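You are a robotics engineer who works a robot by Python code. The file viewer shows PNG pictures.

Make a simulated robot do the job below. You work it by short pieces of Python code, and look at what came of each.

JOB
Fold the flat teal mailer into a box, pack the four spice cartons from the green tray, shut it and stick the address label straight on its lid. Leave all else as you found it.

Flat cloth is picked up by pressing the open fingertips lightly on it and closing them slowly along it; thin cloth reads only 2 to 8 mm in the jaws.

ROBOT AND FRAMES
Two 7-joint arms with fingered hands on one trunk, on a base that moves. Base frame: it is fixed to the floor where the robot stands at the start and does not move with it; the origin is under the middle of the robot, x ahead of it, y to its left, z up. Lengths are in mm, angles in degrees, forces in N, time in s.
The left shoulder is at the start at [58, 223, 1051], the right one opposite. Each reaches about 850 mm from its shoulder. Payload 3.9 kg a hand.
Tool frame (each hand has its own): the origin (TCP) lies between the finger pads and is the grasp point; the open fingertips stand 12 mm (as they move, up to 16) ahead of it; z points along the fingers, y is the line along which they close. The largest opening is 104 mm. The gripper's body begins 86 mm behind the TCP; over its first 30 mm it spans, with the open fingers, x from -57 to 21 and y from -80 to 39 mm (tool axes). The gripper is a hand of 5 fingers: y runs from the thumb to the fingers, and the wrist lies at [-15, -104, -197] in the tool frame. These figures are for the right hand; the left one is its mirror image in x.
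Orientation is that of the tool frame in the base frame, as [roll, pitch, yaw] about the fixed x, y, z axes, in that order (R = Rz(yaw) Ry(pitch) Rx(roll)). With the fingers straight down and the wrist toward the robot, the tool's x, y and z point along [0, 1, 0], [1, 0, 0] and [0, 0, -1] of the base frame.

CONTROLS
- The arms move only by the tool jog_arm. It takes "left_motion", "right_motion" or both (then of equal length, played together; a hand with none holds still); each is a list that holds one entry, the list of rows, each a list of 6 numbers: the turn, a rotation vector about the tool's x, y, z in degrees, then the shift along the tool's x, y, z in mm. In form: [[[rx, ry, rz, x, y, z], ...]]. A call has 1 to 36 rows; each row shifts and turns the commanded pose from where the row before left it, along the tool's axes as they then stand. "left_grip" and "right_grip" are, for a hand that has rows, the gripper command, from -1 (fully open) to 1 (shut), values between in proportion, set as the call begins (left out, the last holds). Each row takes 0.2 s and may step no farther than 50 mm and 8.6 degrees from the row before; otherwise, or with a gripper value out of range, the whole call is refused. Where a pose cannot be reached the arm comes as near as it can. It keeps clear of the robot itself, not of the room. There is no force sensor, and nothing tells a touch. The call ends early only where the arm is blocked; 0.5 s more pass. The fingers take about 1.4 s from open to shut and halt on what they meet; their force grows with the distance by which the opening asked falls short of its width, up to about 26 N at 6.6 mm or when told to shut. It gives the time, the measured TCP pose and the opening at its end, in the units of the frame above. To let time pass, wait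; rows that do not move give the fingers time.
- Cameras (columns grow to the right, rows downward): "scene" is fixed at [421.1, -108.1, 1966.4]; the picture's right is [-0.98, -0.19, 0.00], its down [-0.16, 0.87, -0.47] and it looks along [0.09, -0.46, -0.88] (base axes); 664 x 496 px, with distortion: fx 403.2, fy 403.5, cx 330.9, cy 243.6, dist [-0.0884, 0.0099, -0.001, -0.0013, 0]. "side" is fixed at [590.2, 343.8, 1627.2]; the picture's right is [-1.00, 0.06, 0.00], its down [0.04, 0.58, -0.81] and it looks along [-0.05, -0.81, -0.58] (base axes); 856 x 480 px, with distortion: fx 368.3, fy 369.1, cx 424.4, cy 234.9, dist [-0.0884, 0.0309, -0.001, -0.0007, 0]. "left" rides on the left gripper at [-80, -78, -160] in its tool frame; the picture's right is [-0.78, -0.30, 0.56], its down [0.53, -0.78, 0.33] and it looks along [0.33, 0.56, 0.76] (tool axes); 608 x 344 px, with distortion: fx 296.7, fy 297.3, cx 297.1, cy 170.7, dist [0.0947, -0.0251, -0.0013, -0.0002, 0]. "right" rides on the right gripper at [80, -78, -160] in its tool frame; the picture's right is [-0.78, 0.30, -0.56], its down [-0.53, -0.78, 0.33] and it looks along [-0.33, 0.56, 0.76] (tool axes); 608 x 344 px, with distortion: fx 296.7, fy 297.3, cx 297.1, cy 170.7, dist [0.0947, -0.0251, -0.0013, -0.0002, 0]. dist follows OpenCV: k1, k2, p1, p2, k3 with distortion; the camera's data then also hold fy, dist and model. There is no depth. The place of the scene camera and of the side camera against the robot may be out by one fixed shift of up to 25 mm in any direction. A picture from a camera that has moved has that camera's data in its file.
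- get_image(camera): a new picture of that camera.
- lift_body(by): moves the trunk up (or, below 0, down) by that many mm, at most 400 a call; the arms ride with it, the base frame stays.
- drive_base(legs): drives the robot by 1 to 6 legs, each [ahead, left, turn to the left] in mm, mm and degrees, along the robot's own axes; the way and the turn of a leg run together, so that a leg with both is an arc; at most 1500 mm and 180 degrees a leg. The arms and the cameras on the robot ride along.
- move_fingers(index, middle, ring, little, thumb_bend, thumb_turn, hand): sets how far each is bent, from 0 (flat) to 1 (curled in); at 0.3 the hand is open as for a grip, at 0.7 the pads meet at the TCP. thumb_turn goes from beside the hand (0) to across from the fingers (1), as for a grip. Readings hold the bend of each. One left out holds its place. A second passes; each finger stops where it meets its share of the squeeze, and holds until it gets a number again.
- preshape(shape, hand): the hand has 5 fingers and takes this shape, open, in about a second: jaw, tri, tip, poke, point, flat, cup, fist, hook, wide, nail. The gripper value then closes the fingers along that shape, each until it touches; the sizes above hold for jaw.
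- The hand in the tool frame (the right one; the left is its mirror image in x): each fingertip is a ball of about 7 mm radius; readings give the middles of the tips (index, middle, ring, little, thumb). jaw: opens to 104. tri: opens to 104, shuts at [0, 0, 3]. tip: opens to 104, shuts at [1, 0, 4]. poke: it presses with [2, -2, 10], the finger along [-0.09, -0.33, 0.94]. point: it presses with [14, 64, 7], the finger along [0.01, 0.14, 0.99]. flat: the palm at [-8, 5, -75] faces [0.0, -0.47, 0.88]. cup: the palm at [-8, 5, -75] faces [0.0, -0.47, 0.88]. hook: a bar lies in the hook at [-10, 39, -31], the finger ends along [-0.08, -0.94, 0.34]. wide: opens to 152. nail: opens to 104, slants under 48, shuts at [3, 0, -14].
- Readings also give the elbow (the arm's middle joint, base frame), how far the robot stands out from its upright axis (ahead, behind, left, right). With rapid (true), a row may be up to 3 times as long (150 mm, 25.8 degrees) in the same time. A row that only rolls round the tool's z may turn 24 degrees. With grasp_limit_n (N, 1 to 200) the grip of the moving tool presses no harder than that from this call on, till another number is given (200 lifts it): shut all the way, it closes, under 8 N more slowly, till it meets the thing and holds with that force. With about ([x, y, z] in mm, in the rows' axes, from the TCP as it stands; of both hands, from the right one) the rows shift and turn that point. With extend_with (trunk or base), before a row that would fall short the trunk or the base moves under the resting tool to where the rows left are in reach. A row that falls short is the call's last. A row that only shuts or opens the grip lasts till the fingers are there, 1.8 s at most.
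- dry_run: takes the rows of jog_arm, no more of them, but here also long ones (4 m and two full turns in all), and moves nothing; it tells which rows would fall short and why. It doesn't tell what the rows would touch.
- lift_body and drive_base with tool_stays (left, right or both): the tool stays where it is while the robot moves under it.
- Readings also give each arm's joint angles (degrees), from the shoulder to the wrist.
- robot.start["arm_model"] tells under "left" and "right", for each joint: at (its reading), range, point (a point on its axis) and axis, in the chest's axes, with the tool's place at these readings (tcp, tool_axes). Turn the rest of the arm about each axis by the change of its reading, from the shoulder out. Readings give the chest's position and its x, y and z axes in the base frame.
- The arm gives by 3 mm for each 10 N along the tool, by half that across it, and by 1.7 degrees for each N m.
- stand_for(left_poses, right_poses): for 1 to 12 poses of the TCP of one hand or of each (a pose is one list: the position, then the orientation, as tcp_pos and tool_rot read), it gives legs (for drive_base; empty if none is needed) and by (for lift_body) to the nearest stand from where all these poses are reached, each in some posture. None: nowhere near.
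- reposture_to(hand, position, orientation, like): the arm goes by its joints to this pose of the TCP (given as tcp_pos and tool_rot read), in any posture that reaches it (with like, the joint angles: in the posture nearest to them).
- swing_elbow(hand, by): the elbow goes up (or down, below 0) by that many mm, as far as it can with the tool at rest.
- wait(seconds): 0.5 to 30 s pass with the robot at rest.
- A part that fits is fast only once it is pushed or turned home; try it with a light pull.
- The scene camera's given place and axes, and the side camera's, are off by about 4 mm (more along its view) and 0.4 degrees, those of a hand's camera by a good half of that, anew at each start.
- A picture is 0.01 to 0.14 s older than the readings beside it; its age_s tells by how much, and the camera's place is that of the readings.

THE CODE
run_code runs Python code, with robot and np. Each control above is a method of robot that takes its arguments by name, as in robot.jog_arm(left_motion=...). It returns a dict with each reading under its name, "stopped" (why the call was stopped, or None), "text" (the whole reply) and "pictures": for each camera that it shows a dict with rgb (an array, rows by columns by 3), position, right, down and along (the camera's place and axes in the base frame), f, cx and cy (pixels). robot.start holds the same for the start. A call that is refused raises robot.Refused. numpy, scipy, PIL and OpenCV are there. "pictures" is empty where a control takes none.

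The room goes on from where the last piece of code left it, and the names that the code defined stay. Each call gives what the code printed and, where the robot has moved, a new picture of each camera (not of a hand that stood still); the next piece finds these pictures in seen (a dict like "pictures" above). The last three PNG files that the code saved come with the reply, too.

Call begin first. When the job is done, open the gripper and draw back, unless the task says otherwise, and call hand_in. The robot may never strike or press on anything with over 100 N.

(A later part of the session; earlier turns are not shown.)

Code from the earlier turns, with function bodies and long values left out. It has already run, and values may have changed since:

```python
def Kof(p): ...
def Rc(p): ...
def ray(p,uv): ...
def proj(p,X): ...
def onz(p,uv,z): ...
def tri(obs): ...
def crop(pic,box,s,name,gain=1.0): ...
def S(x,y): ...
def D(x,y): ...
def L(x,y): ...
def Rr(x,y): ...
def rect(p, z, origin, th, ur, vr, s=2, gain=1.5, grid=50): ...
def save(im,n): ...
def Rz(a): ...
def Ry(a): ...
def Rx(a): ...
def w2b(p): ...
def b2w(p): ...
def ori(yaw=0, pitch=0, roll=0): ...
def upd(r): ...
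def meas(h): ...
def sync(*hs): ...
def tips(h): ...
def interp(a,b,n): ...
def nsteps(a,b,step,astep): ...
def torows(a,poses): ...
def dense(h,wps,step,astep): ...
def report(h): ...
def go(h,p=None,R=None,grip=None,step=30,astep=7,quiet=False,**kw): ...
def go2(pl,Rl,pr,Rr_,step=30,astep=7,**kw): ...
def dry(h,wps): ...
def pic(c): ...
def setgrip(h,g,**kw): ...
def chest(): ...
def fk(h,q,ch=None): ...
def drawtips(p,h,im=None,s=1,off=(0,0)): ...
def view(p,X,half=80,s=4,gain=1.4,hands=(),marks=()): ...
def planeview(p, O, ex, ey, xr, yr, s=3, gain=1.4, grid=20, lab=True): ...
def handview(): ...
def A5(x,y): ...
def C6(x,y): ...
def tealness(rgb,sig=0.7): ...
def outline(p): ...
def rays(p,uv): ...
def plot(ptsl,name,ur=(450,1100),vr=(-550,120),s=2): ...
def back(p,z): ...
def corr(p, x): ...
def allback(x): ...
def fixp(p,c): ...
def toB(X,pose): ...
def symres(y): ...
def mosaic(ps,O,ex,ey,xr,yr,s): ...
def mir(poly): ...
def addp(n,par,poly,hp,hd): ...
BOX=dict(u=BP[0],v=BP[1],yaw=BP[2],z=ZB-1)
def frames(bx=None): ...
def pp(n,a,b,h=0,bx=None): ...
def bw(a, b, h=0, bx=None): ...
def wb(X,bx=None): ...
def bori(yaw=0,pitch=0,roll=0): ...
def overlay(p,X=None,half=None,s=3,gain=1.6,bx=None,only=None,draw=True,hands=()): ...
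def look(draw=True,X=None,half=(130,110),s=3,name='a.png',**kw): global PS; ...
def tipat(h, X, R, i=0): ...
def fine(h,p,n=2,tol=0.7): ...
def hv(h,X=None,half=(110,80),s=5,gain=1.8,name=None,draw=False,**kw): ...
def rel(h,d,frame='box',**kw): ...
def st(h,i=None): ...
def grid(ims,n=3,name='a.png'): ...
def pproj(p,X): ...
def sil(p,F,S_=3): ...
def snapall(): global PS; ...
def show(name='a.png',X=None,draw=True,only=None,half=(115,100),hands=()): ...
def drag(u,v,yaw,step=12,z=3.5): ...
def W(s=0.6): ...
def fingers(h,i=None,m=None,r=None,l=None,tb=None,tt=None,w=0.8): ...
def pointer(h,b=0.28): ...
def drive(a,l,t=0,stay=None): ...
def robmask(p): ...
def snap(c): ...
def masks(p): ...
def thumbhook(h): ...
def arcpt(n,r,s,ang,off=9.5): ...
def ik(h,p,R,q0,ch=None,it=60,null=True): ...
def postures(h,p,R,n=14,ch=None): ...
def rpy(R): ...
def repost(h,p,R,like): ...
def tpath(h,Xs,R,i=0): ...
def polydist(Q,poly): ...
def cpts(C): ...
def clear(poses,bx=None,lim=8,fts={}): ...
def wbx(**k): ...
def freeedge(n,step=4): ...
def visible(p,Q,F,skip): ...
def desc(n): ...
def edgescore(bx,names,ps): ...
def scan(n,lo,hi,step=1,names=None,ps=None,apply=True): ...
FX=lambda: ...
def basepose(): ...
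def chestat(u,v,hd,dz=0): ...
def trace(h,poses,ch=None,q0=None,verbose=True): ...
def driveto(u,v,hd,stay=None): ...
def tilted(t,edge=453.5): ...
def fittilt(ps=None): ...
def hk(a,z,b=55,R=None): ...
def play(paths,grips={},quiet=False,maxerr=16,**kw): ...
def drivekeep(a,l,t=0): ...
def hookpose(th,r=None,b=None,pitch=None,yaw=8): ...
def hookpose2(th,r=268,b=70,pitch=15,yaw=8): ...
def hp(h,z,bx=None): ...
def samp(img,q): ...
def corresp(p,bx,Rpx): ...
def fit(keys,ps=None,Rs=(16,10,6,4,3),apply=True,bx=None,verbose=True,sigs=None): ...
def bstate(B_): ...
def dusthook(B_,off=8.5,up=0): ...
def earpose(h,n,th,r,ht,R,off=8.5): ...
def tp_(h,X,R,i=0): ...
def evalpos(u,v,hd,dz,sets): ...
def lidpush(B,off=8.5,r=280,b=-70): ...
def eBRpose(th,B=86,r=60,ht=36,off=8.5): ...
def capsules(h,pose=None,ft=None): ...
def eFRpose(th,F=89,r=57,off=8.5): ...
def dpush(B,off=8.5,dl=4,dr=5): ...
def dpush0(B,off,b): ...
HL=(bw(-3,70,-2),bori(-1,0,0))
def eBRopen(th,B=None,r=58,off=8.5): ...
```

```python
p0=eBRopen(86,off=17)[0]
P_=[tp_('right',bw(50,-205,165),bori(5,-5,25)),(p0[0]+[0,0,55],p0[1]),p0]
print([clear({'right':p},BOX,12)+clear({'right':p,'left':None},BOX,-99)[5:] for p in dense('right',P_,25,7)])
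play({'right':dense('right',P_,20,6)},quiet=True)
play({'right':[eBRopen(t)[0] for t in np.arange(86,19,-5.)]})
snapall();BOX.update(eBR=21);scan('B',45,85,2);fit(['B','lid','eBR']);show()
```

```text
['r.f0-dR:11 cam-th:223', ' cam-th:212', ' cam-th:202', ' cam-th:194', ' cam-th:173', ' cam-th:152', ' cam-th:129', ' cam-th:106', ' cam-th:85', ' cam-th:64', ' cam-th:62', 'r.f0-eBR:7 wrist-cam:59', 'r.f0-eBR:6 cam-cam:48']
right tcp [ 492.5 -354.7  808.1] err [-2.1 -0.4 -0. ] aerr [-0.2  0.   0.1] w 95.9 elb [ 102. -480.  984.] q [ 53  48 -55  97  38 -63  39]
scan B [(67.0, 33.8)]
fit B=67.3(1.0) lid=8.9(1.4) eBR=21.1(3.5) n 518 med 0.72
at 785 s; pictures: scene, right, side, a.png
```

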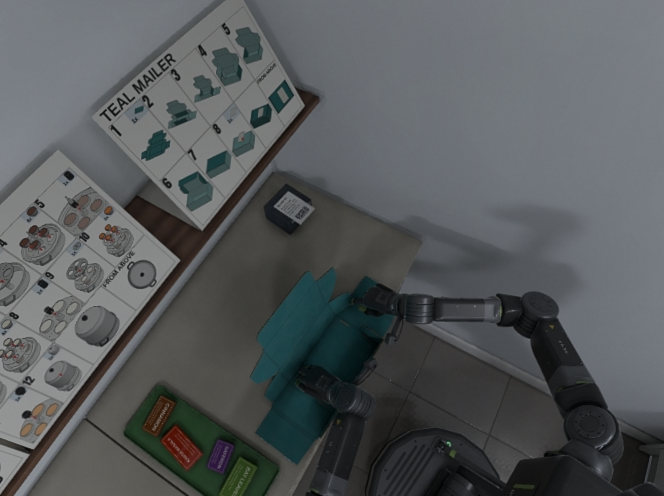

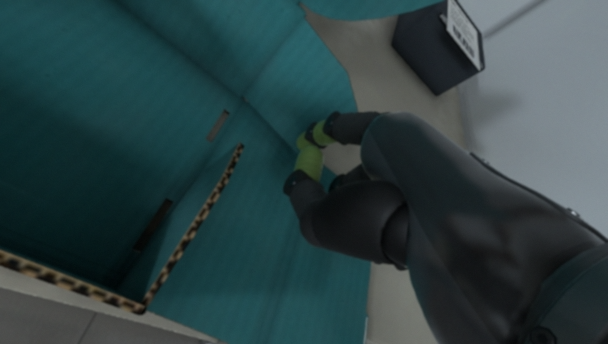

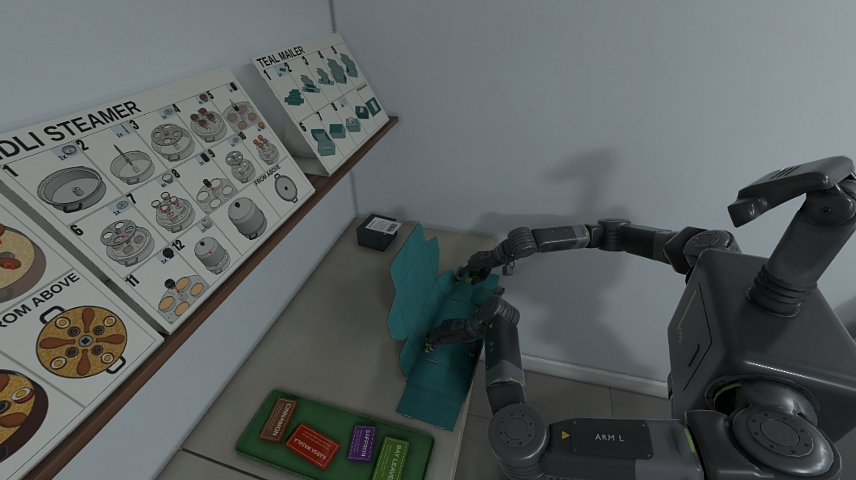

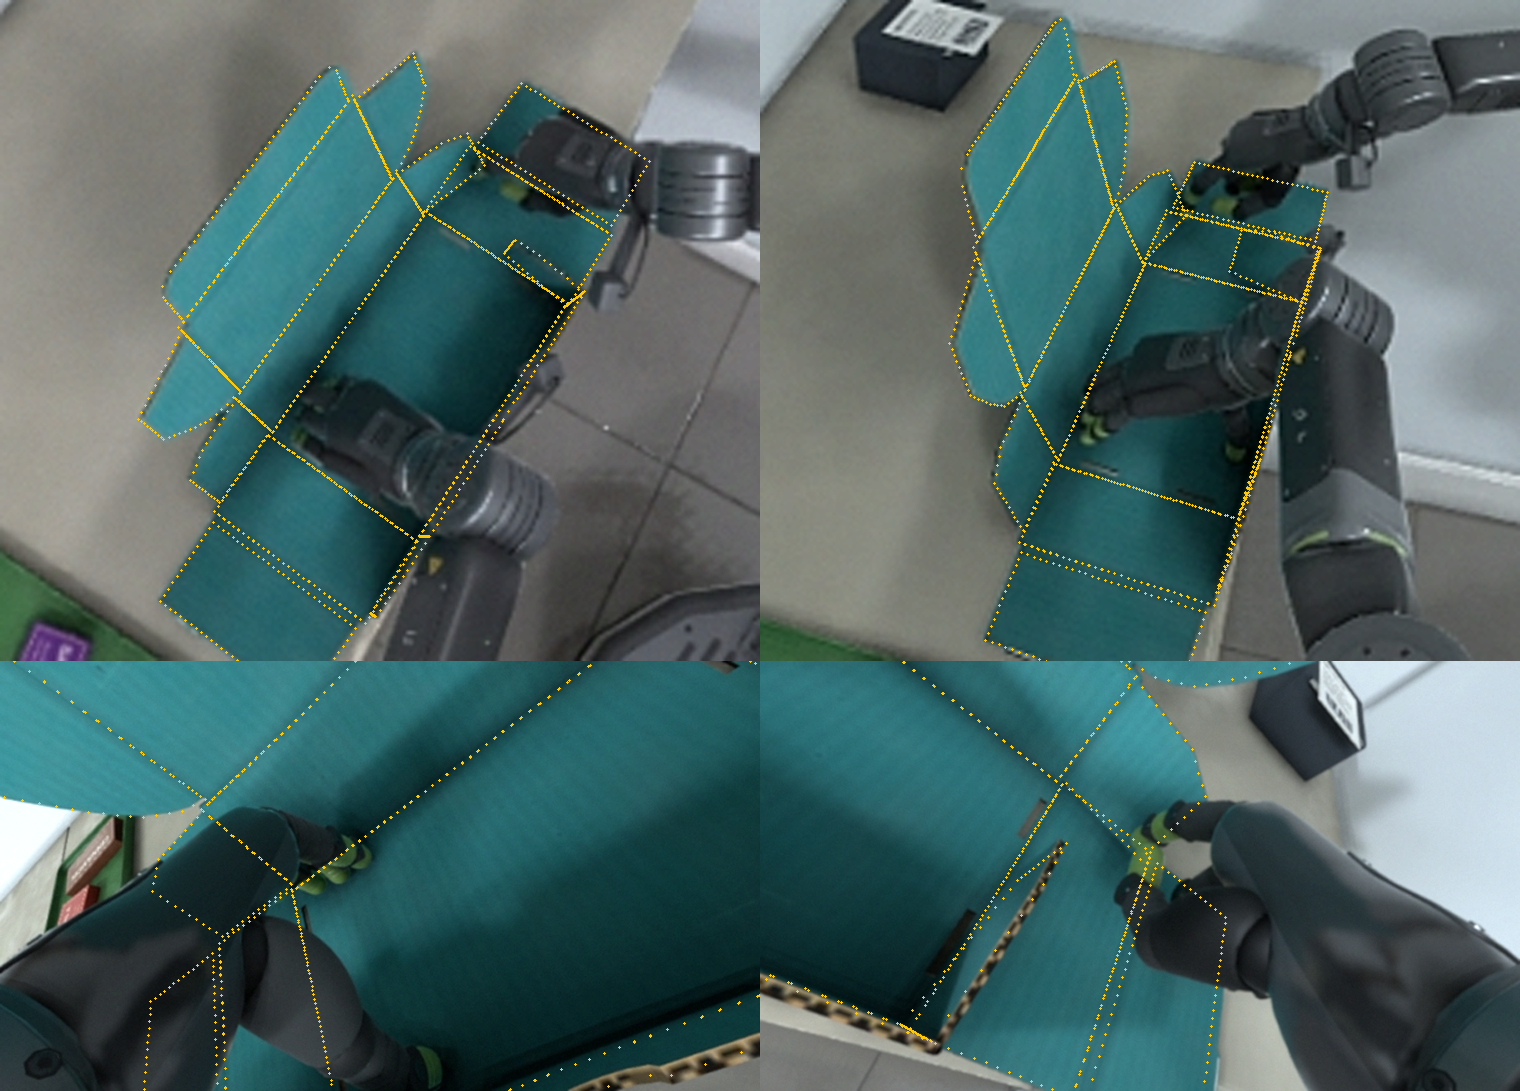

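```python
play({'right':[eBRopen(t)[0] for t in (16,11,6,1,-4,-8,-11)]})
snapall();BOX.update(eBR=-10);fit(['B','lid','eBR'])
play({'right':[eBRopen(t)[0] for t in (-5,3,12,20,28)]},quiet=True)
snapall();BOX.update(eBR=3);scan('eBR',-10,30,2);fit(['B','lid','eBR']);show()
```

```text
right tcp [ 524.1 -364.5  787.4] err [ 0.7 -0.7  0.4] aerr [0.  0.1 0. ] w 95.9 elb [ 104. -473.  969.] q [ 49  46 -54  91  33 -51  40]
fit B=66.3(1.2) lid=8.7(1.7) eBR=-7.7(2.9) n 490 med 0.75
scan eBR [(0.0, 9.5)]
fit B=66.1(1.1) lid=8.8(1.5) eBR=4.1(2.6) n 535 med 0.72
at 793 s; pictures: scene, right, side, a.png
```

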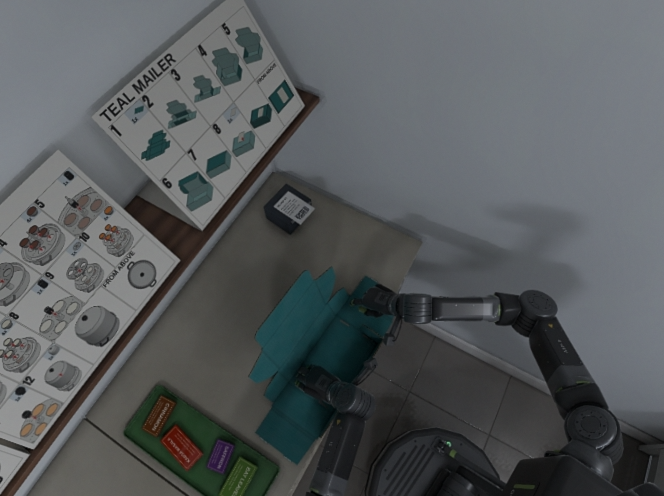

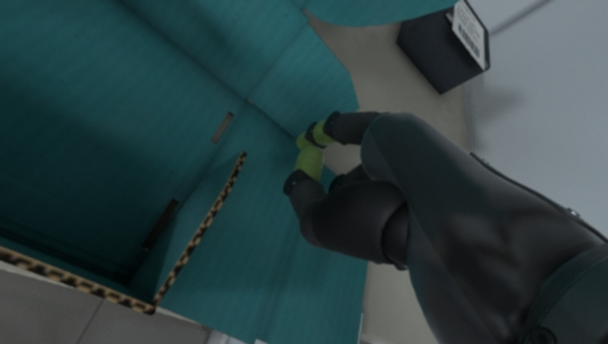

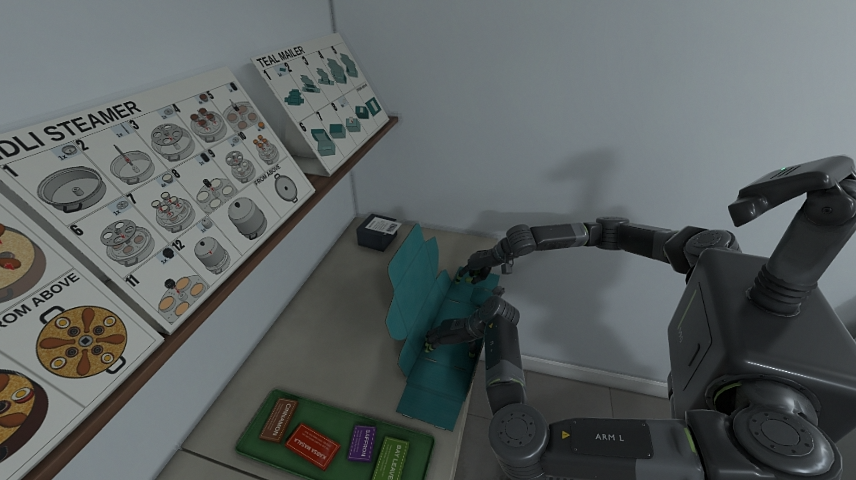

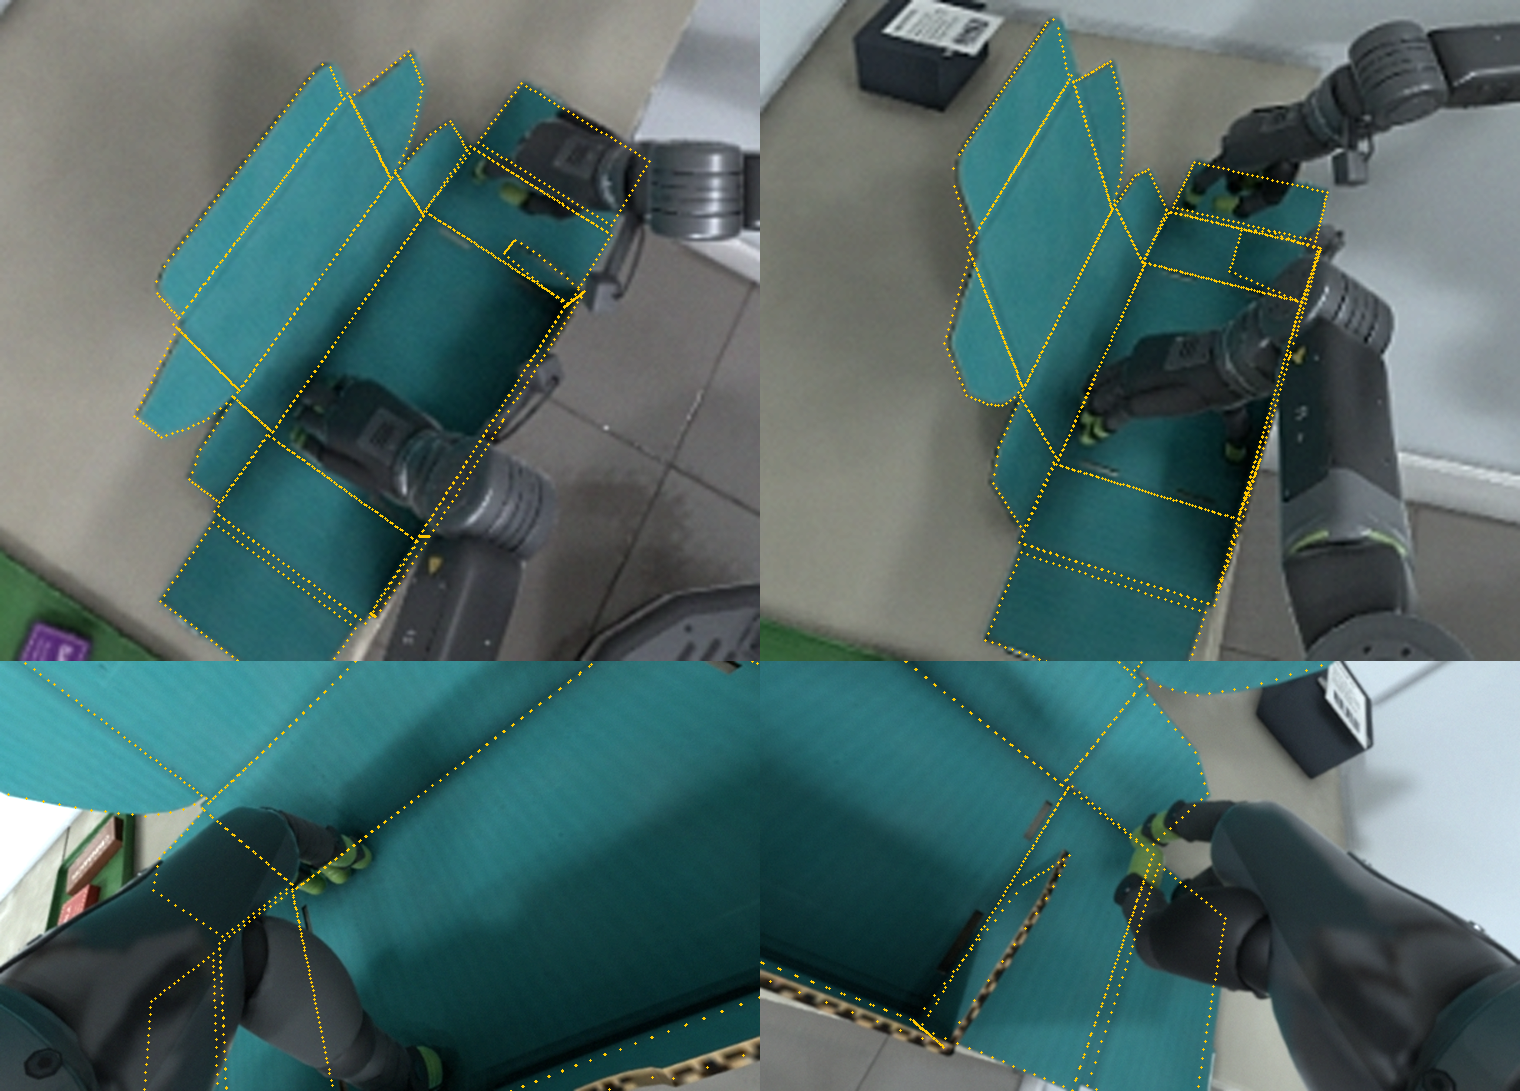

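```python
BOX['eBR']=2
def dpush(B,off=8.5,dl=4,dr=5,b=-163):
    bx=wbx(B=B,lid=8+dl,dR=3+dr)
    R=bori(np.interp(B,[90,130],[8,15]),np.interp(B,[90,130],[0,-5]),48)
    return tp_('right',pp('dR',243,b,-off,bx),R),bx
RL=bori(-13,0);HLf=(bw(0,238,-3),RL)
for B in (66,90,105,118,130):
    p,b=dpush(B,8.5,np.interp(B,[70,90,130],[2,6,10]),4);print(B,wb(p[0]).round(0),clear({'right':p},b,12),clear({'left':HLf},b,12))
trace('right',[dpush(B,8.5,6)[0] for B in (66,90,105,118,130)])
go('left',bw(-3,70,105),HL[1],step=15,quiet=True);go('left',bw(0,232,105),RL,quiet=True);go('left',bw(0,238,16),RL,step=20,quiet=True);go('left',*HLf,step=4)
P_=[tp_('right',bw(40,-205,110),bori(5,0,30)),dpush(66,-20,0,0,-205)[0],dpush(66,15,0,0,-198)[0],dpush(66,16,0,0,-165)[0]]
print([clear({'right':p},BOX,10) for p in dense('right',P_,15,7)])
```

```text
66 [  70. -182.  145.] r.f0-dR:-1 l.f0-sL:5 l.f3-iL:8 l.f2-iL:-8 l.f0-iL:-7 l.f1-iL:-8 l.th-iL:-10 l.f0-table:-8 l.f2-table:-5 l.f1-table:-9 l.th-table:-9
90 [  -5. -182.  153.] r.f0-dR:0 r.th-dR:5 l.f0-sL:5 l.f3-iL:8 l.f2-iL:-8 l.f0-iL:-7 l.f1-iL:-8 l.th-iL:-10 l.f0-table:-8 l.f2-table:-5 l.f1-table:-9 l.th-table:-9
105 [ -48. -186.  142.] r.f0-dR:-1 r.th-dR:1 l.f0-sL:5 l.f3-iL:8 l.f2-iL:-8 l.f0-iL:-7 l.f1-iL:-8 l.th-iL:-10 l.f0-table:-8 l.f2-table:-5 l.f1-table:-9 l.th-table:-9
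118 [ -81. -190.  124.] r.f0-dR:-1 r.th-dR:4 l.f0-sL:5 l.f3-iL:8 l.f2-iL:-8 l.f0-iL:-7 l.f1-iL:-8 l.th-iL:-10 l.f0-table:-8 l.f2-table:-5 l.f1-table:-9 l.th-table:-9
130 [-106. -193.  100.] r.f0-dR:-1 r.th-dR:10 l.f0-sL:5 l.f3-iL:8 l.f2-iL:-8 l.f0-iL:-7 l.f1-iL:-8 l.th-iL:-10 l.f0-table:-8 l.f2-table:-5 l.f1-table:-9 l.th-table:-9
right [ 64.  35. -31.  49.  96. -72.  -2.] e 0 0 m 43 elb [ 177. -439. 1011.]
right [ 50.  45. -25.  74.  97. -70.   8.] e 0 0 m 45 elb [ 108. -474.  981.]
right [ 45.  49. -22.  79. 100. -73.   7.] e 0 0 m 42 elb [  80. -484.  976.]
right [ 39.  51. -20.  82. 103. -75.   3.] e 0 0 m 40 elb [  58. -489.  971.]
right [ 35.  52. -19.  83. 105. -76.  -1.] e 0 0 m 39 elb [  42. -491.  966.]
left tcp [540.9  61.5 792.1] err [ 0.4 -2.3  9.7] aerr [-0.5 -1.4  0.4] w 102.4 elb [ 306.  380. 1021.] q [ 68  42 -81 100  37 -62  59]
['', '', '', '', '', '', '', '', '', '', '', '', '', '', '', '', 'r.f0-dR:9', 'r.f0-dR:8 r.th-dR:7']
at 802 s; pictures: scene, left, side
```

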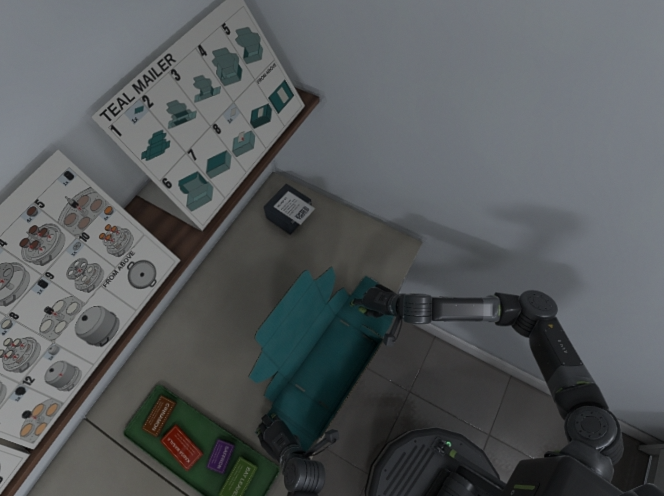

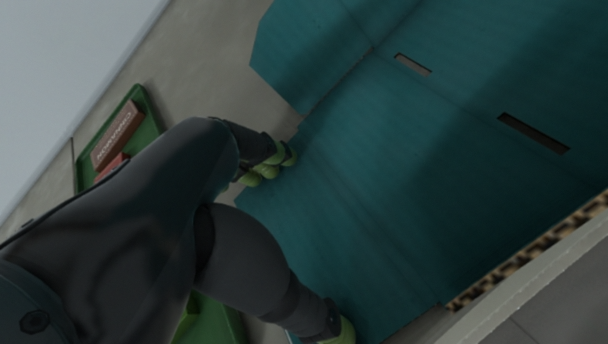

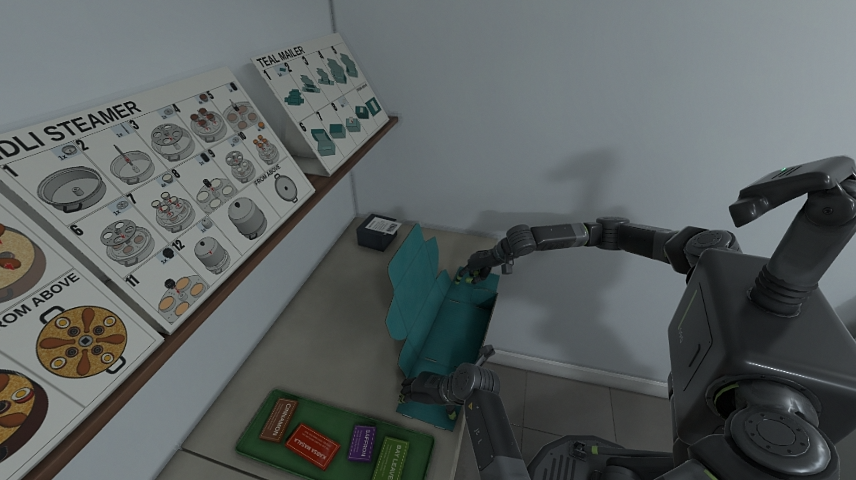

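```python
def dpush(B,off=8.5,dl=4,dr=5,b=-166):
    bx=wbx(B=B,lid=8+dl,dR=3+dr)
    R=bori(np.interp(B,[90,130],[8,15]),np.interp(B,[90,130],[0,-5]),54)
    return tp_('right',pp('dR',243,b,-off,bx),R),bx
P_=[tp_('right',bw(40,-205,110),bori(5,0,30)),dpush(66,-20,0,0,-205)[0],dpush(66,15,0,0,-198)[0],dpush(66,16,0,0,-166)[0]]
play({'right':dense('right',P_[:2],25,6)},quiet=True);play({'right':dense('right',P_[2:],10,6)},quiet=True)
DP=lambda B:dpush(B,8.5,np.interp(B,[66,75,90,130],[0,3,6,10]),np.interp(B,[66,75],[0,4]))[0]
play({'right':[DP(B) for B in np.arange(66,111,2.)]})
snapall();BOX.update(B=110,lid=16,dR=7);fit(['B','lid','dR','eBR','u','v','yaw']);show()
```

```text
right tcp [ 438.3 -356.2  919.3] err [-0.4 -0.3 -1. ] aerr [-0.1 -0.1 -0.1] w 0.0 elb [  62. -503.  995.] q [ 45  55 -31  78 115 -67   1]
fit B=112.7(0.7) lid=12.1(1.0) dR=7.6(2.6) eBR=0.1(1.4) u=519.3(0.3) v=-173.4(0.8) yaw=-5.8(0.1) n 863 med 0.47
at 813 s; pictures: scene, right, left, side, a.png
```

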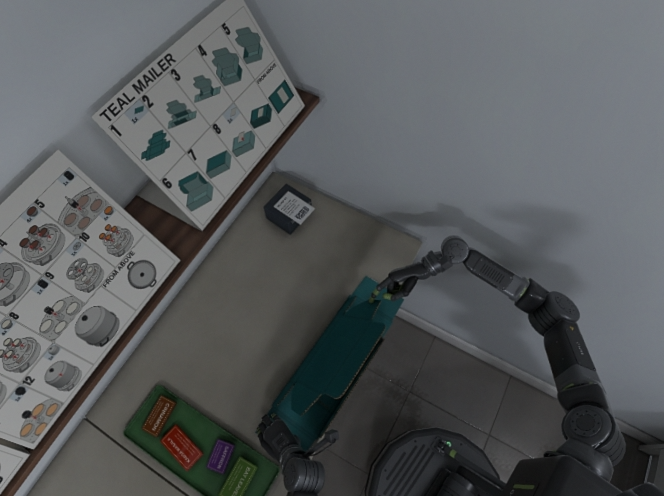

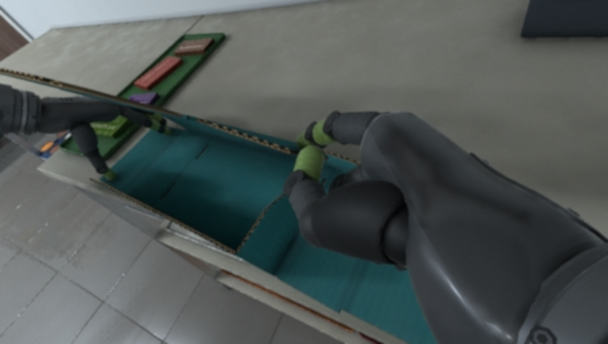

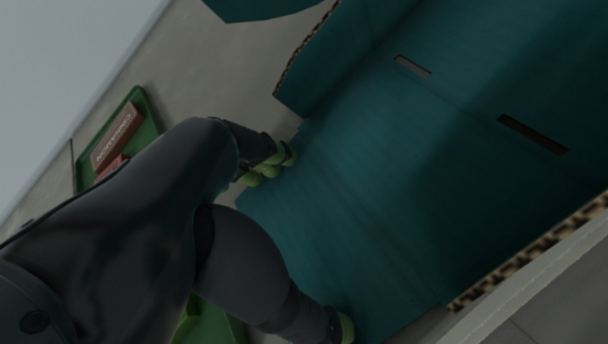

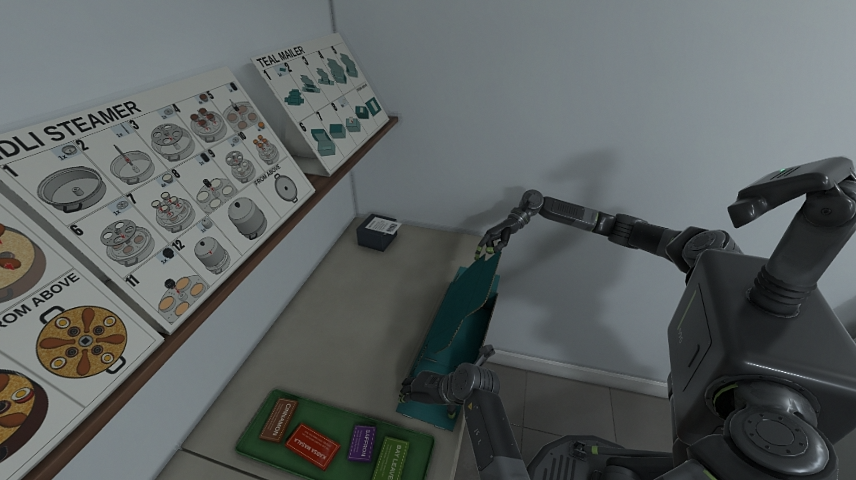

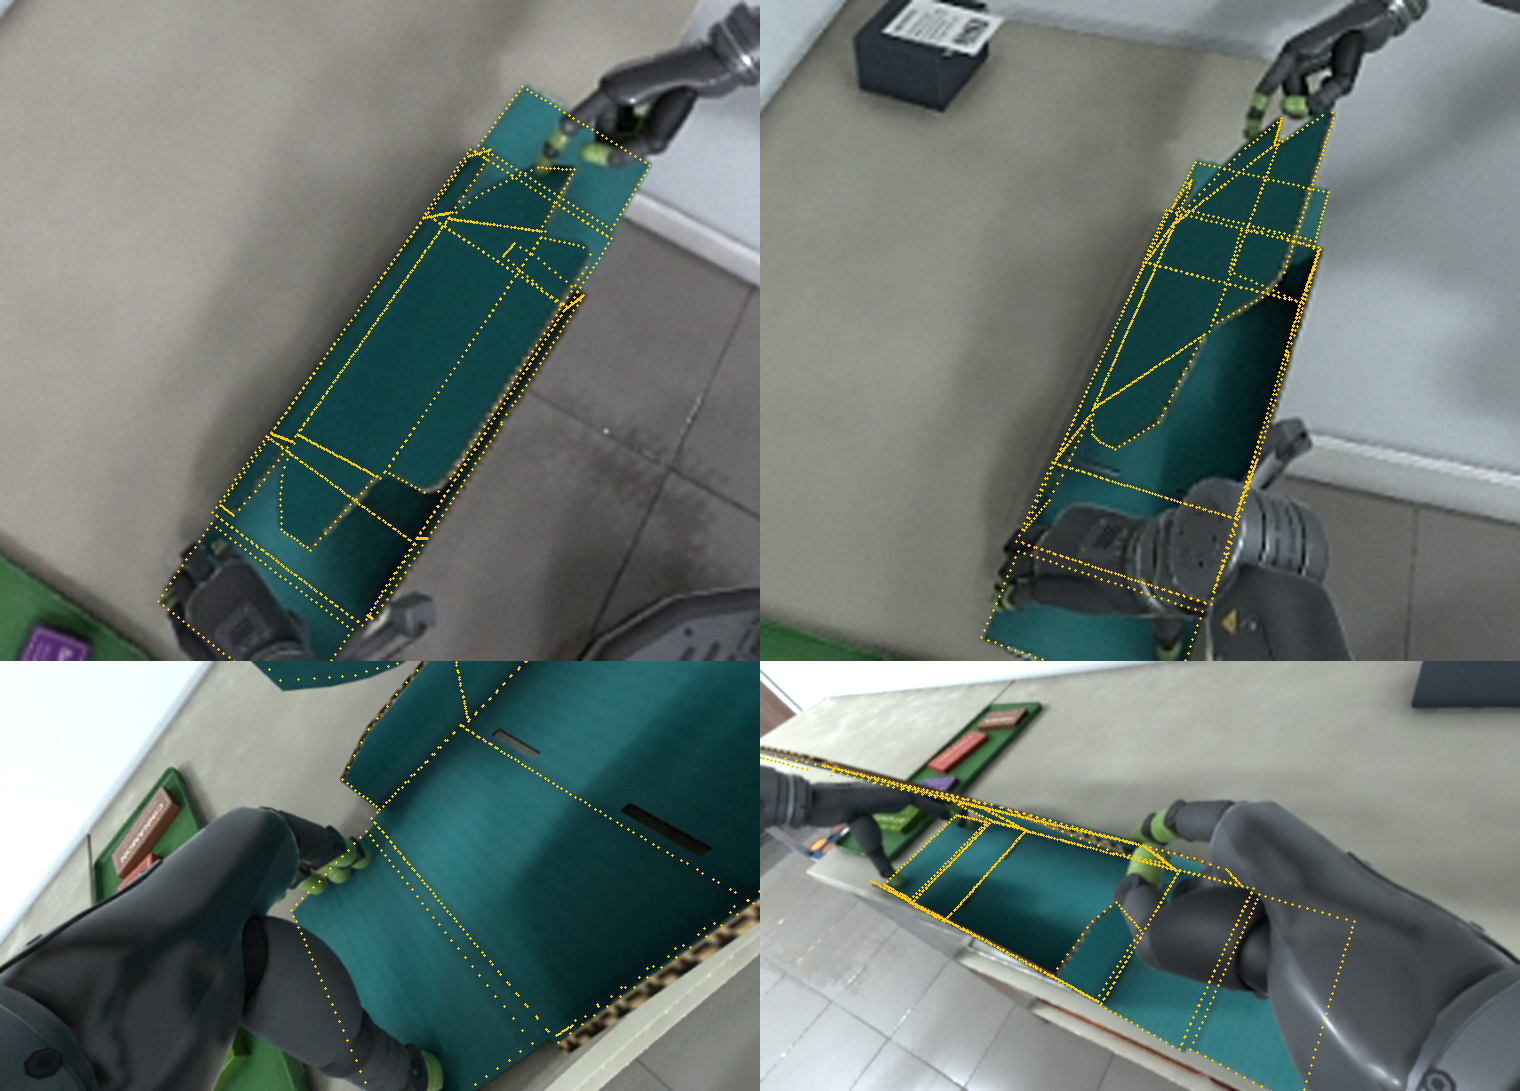

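```python
play({'right':[DP(B) for B in np.arange(112,127,2.)]},quiet=True)
snapall();BOX.update(B=129,lid=14,dR=7);fit(['B','lid','dR']);show('b.png')
play({'right':[DP(B) for B in np.arange(124,99,-2.)]},quiet=True)
snapall();BOX.update(B=103,lid=10,dR=5);fit(['B','lid','dR']);print(clear({'right':None},BOX,12));show()
```

```text
fit B=125.7(0.6) lid=16.1(1.0) dR=9.8(1.9) n 849 med 0.75
fit B=101.7(0.5) lid=12.5(0.7) dR=7.3(1.8) n 1044 med 0.89
r.f0-dR:0 r.th-dR:5
at 823 s; pictures: scene, right, side, b.png, a.png
```

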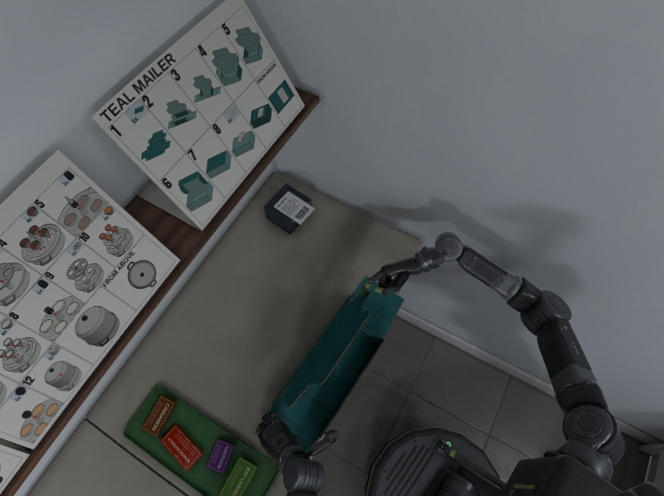

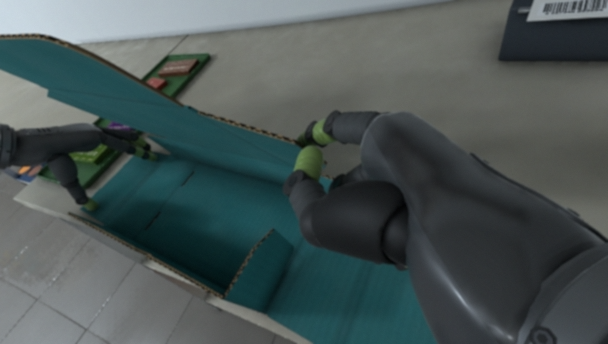

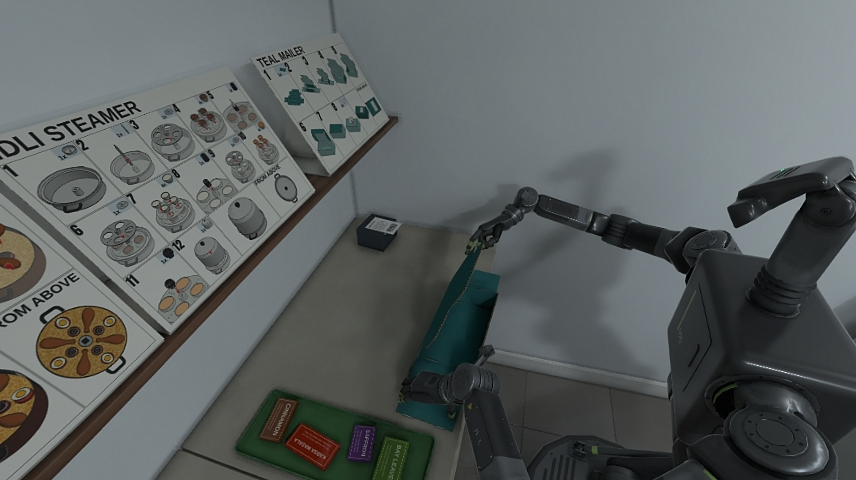

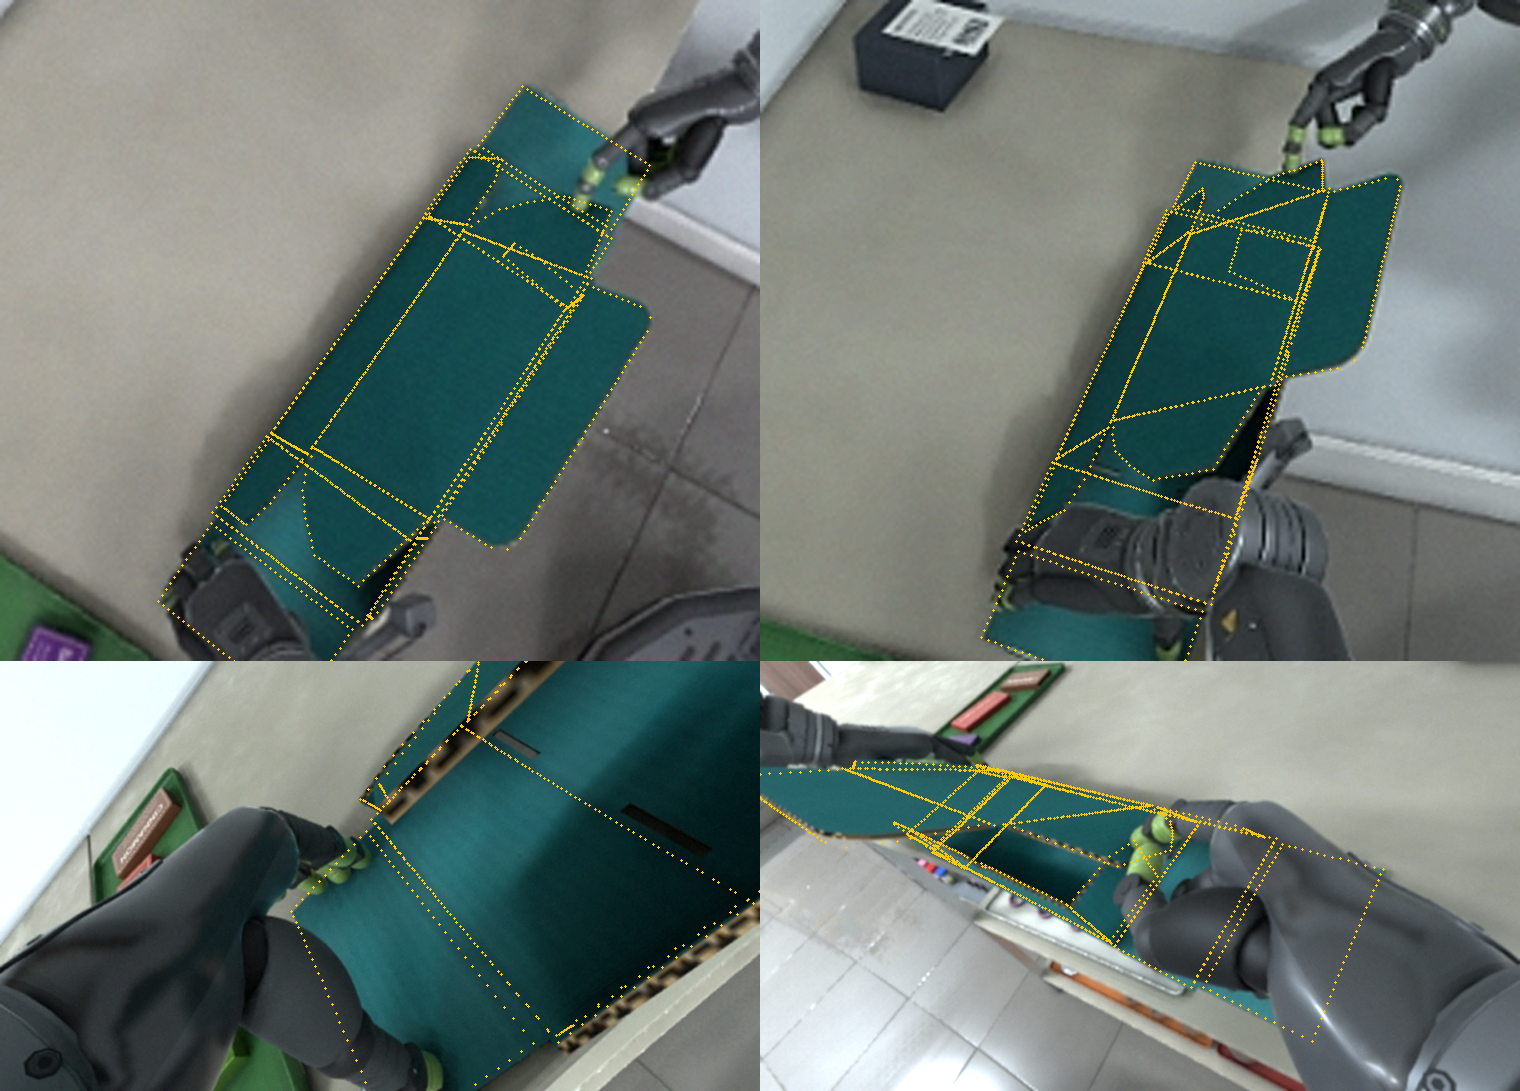

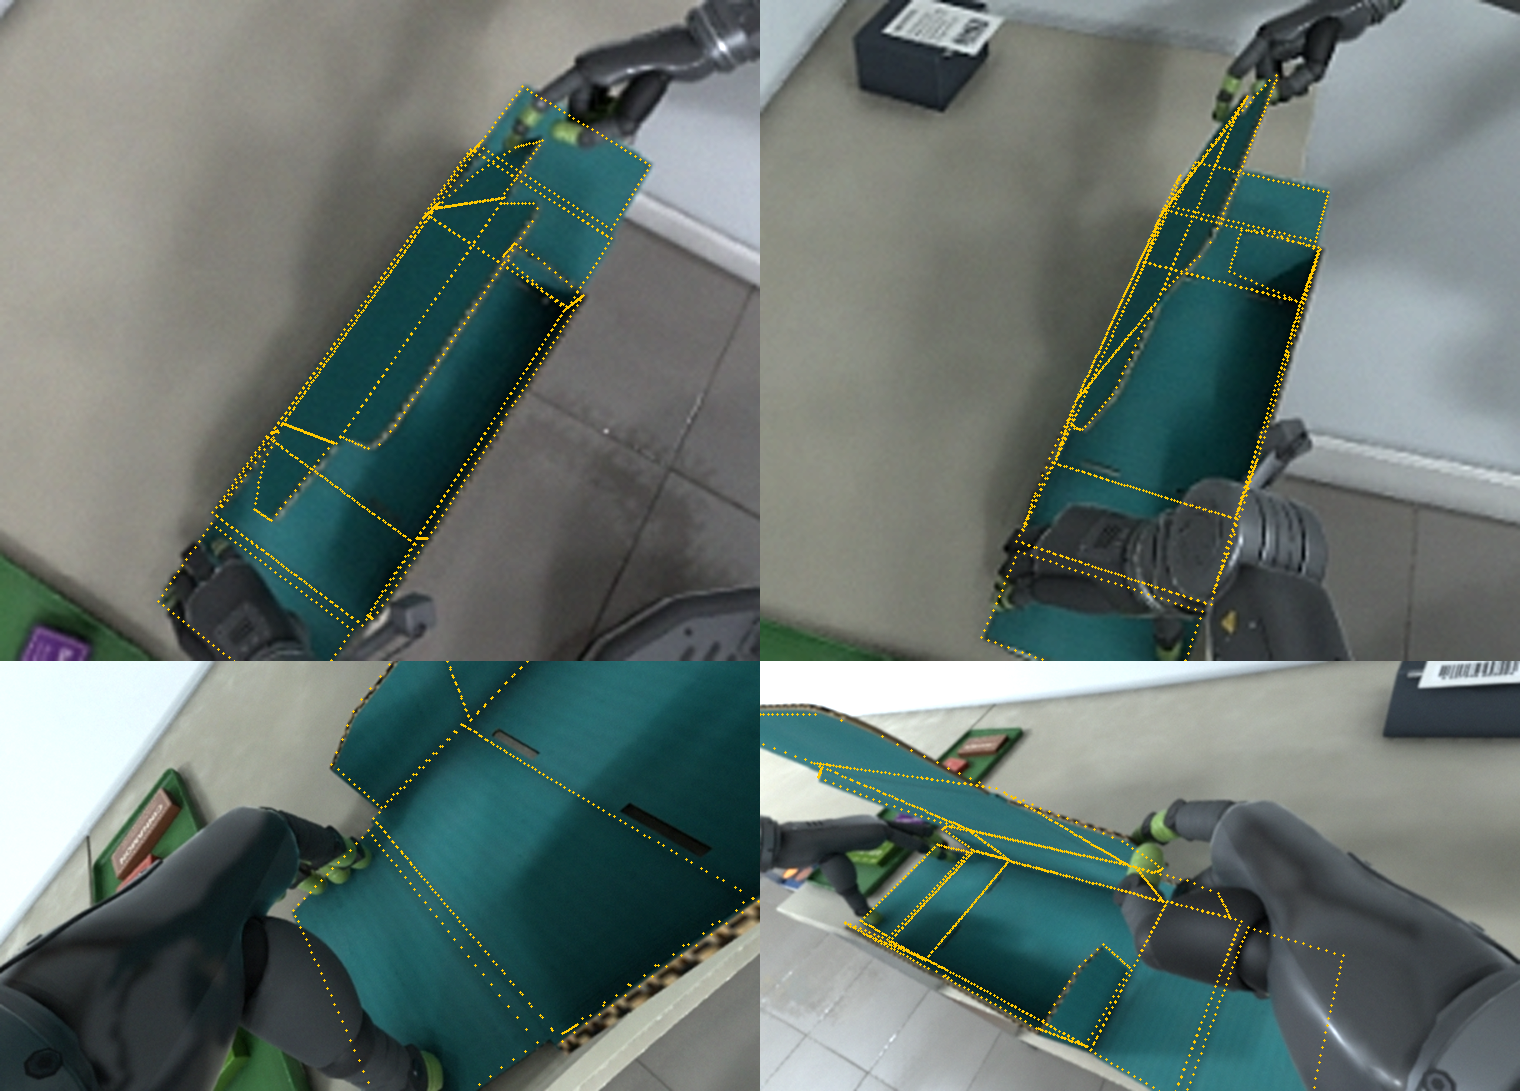

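```python
play({'right':[DP(B) for B in (98,96,94)]},quiet=True)
snapall();BOX.update(B=96,lid=11,dR=6);fit(['B','lid','dR']);print(clear({'right':None},BOX,12))
play({'right':[DP(B) for B in (92,90,88,86)]},quiet=True)
snapall();fit(['B','lid','dR']);fit(['B','lid','dR']);print(clear({'right':None},BOX,12));show()
```

```text
fit B=97.9(0.4) lid=10.6(0.6) dR=6.9(2.2) n 923 med 0.82
r.f0-dR:3 r.th-dR:6
fit B=98.0(0.4) lid=10.6(0.6) dR=7.0(2.2) n 948 med 0.86
fit B=98.0(0.4) lid=10.6(0.6) dR=7.0(2.2) n 948 med 0.86
r.th-dR:7
at 830 s; pictures: scene, right, side, a.png
```

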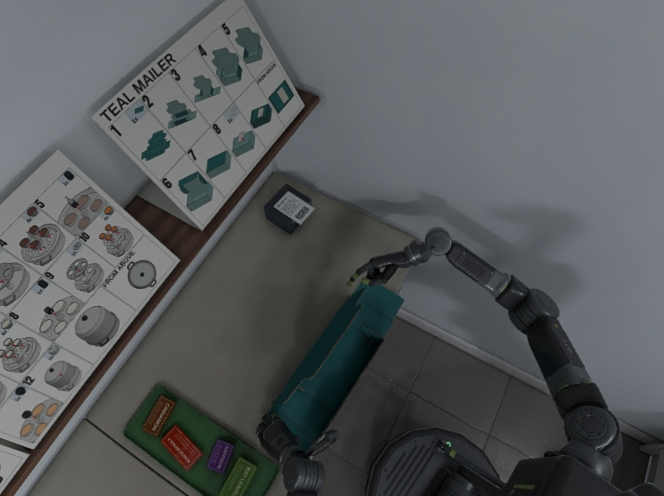

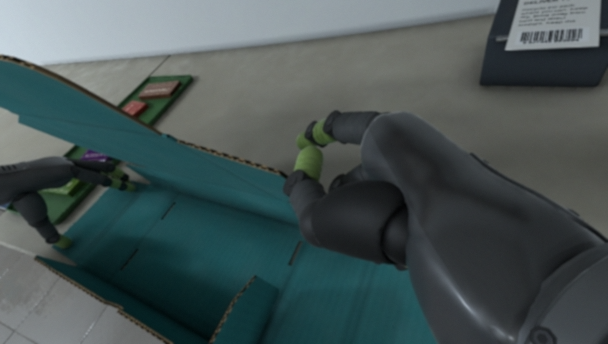

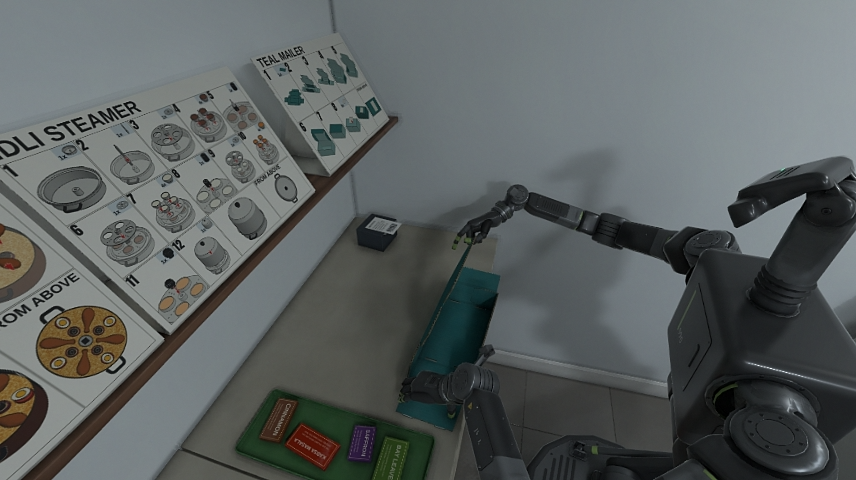

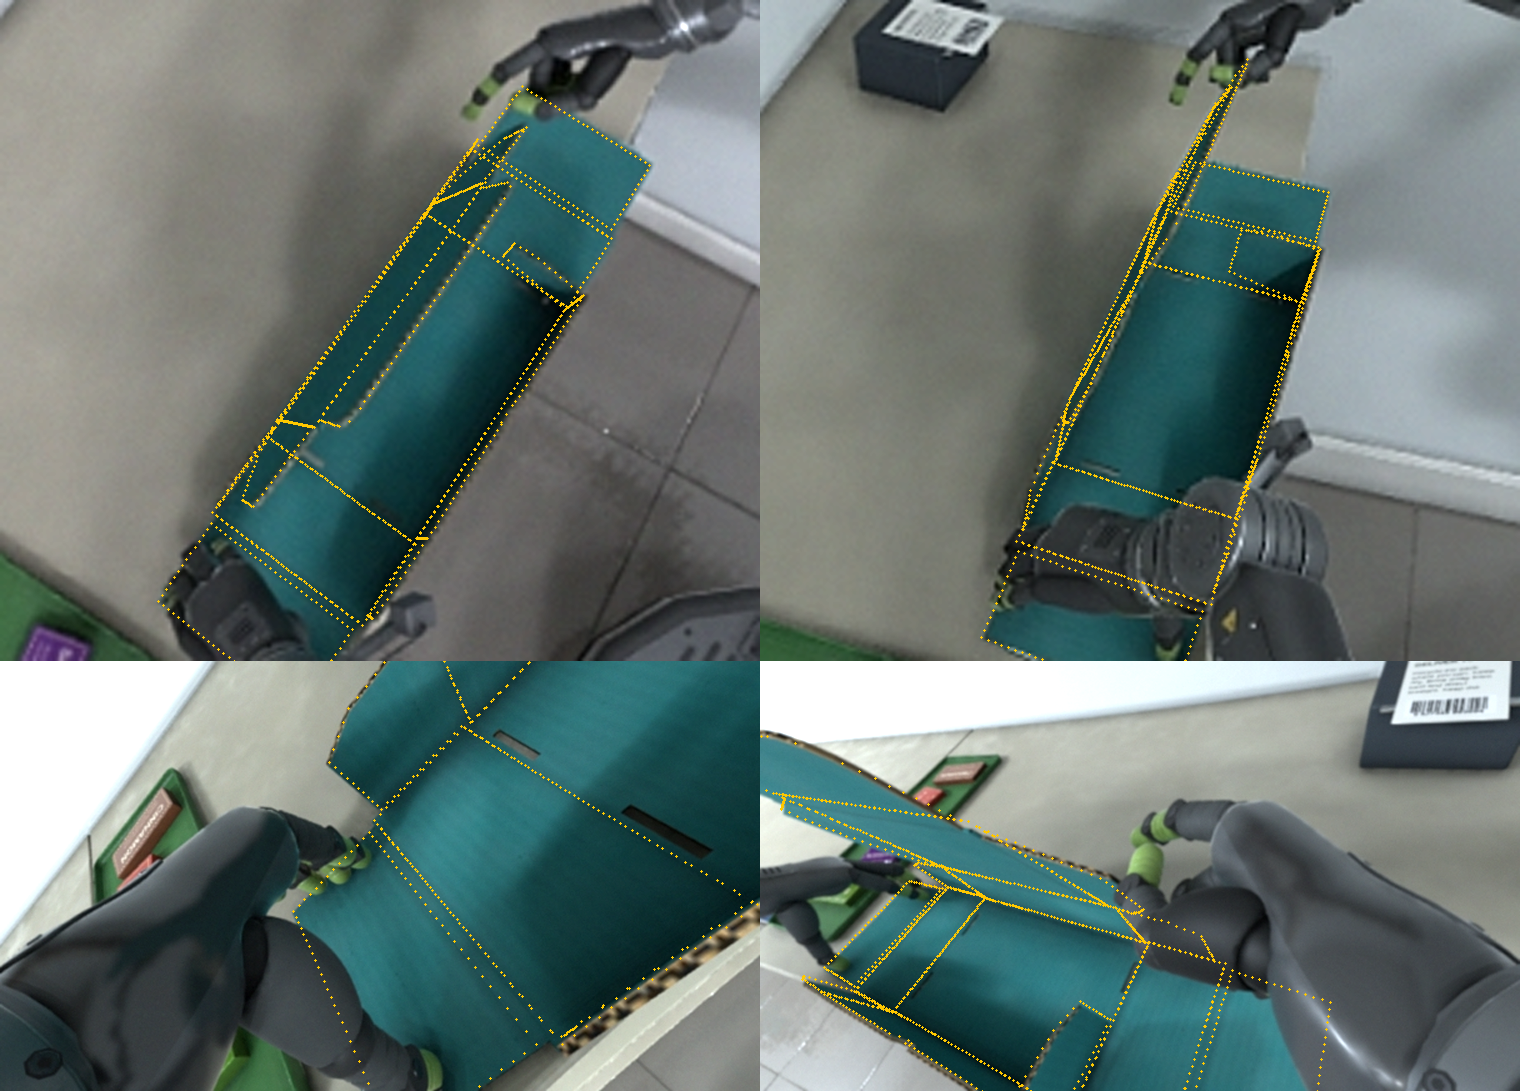

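```python
rel('right',[0,-30,0],step=10)
def dback(B,lid,dR,off=8.5,b=-150,R=None):
    bx=wbx(B=B,lid=lid,dR=dR)
    R=bori(5,25,15) if R is None else R
    return tp_('right',pp('dR',255,b,off,bx),R),bx
P_=[tp_('right',bw(10,-215,170),bori(8,10,35)),dback(98,10.6,6,22,-200)[0],dback(98,10.6,6,20)[0]]
print([clear({'right':p},BOX,10) for p in dense('right',P_,15,7)]);trace('right',P_+[dback(85,5,2)[0]])
play({'right':dense('right',P_,20,6)},quiet=True)
play({'right':[dback(98+(86-98)*t,10.6+(5-10.6)*t,6+(1-6)*t)[0] for t in np.linspace(0,1,12)]},quiet=True)
rel('right',[-20,0,0],step=5)
snapall();BOX.update(B=86,lid=6,dR=3);fit(['B','lid','dR','F']);show()
```

```text
['', '', '', '', '', '', '', '', '', '', '', 'r.f0-dR:9']
right [ 37.  63. -23.  95.  94. -53.  12.] e 0 0 m 49 elb [  16. -521. 1010.]
right [ 25.  66. -24. 116.  46. -39.  43.] e 0 0 m 28 elb [ -17. -523. 1008.]
right [ 30.  58. -27. 119.  37. -48.  48.] e 0 0 m 25 elb [  14. -505.  976.]
right [ 43.  51. -34. 106.  42. -48.  41.] e 0 0 m 38 elb [  70. -490.  976.]
fit B=86.9(1.7) lid=4.6(2.4) dR=1.3(2.2) F=82.5(0.4) n 526 med 0.84
at 841 s; pictures: scene, right, side, a.png
```

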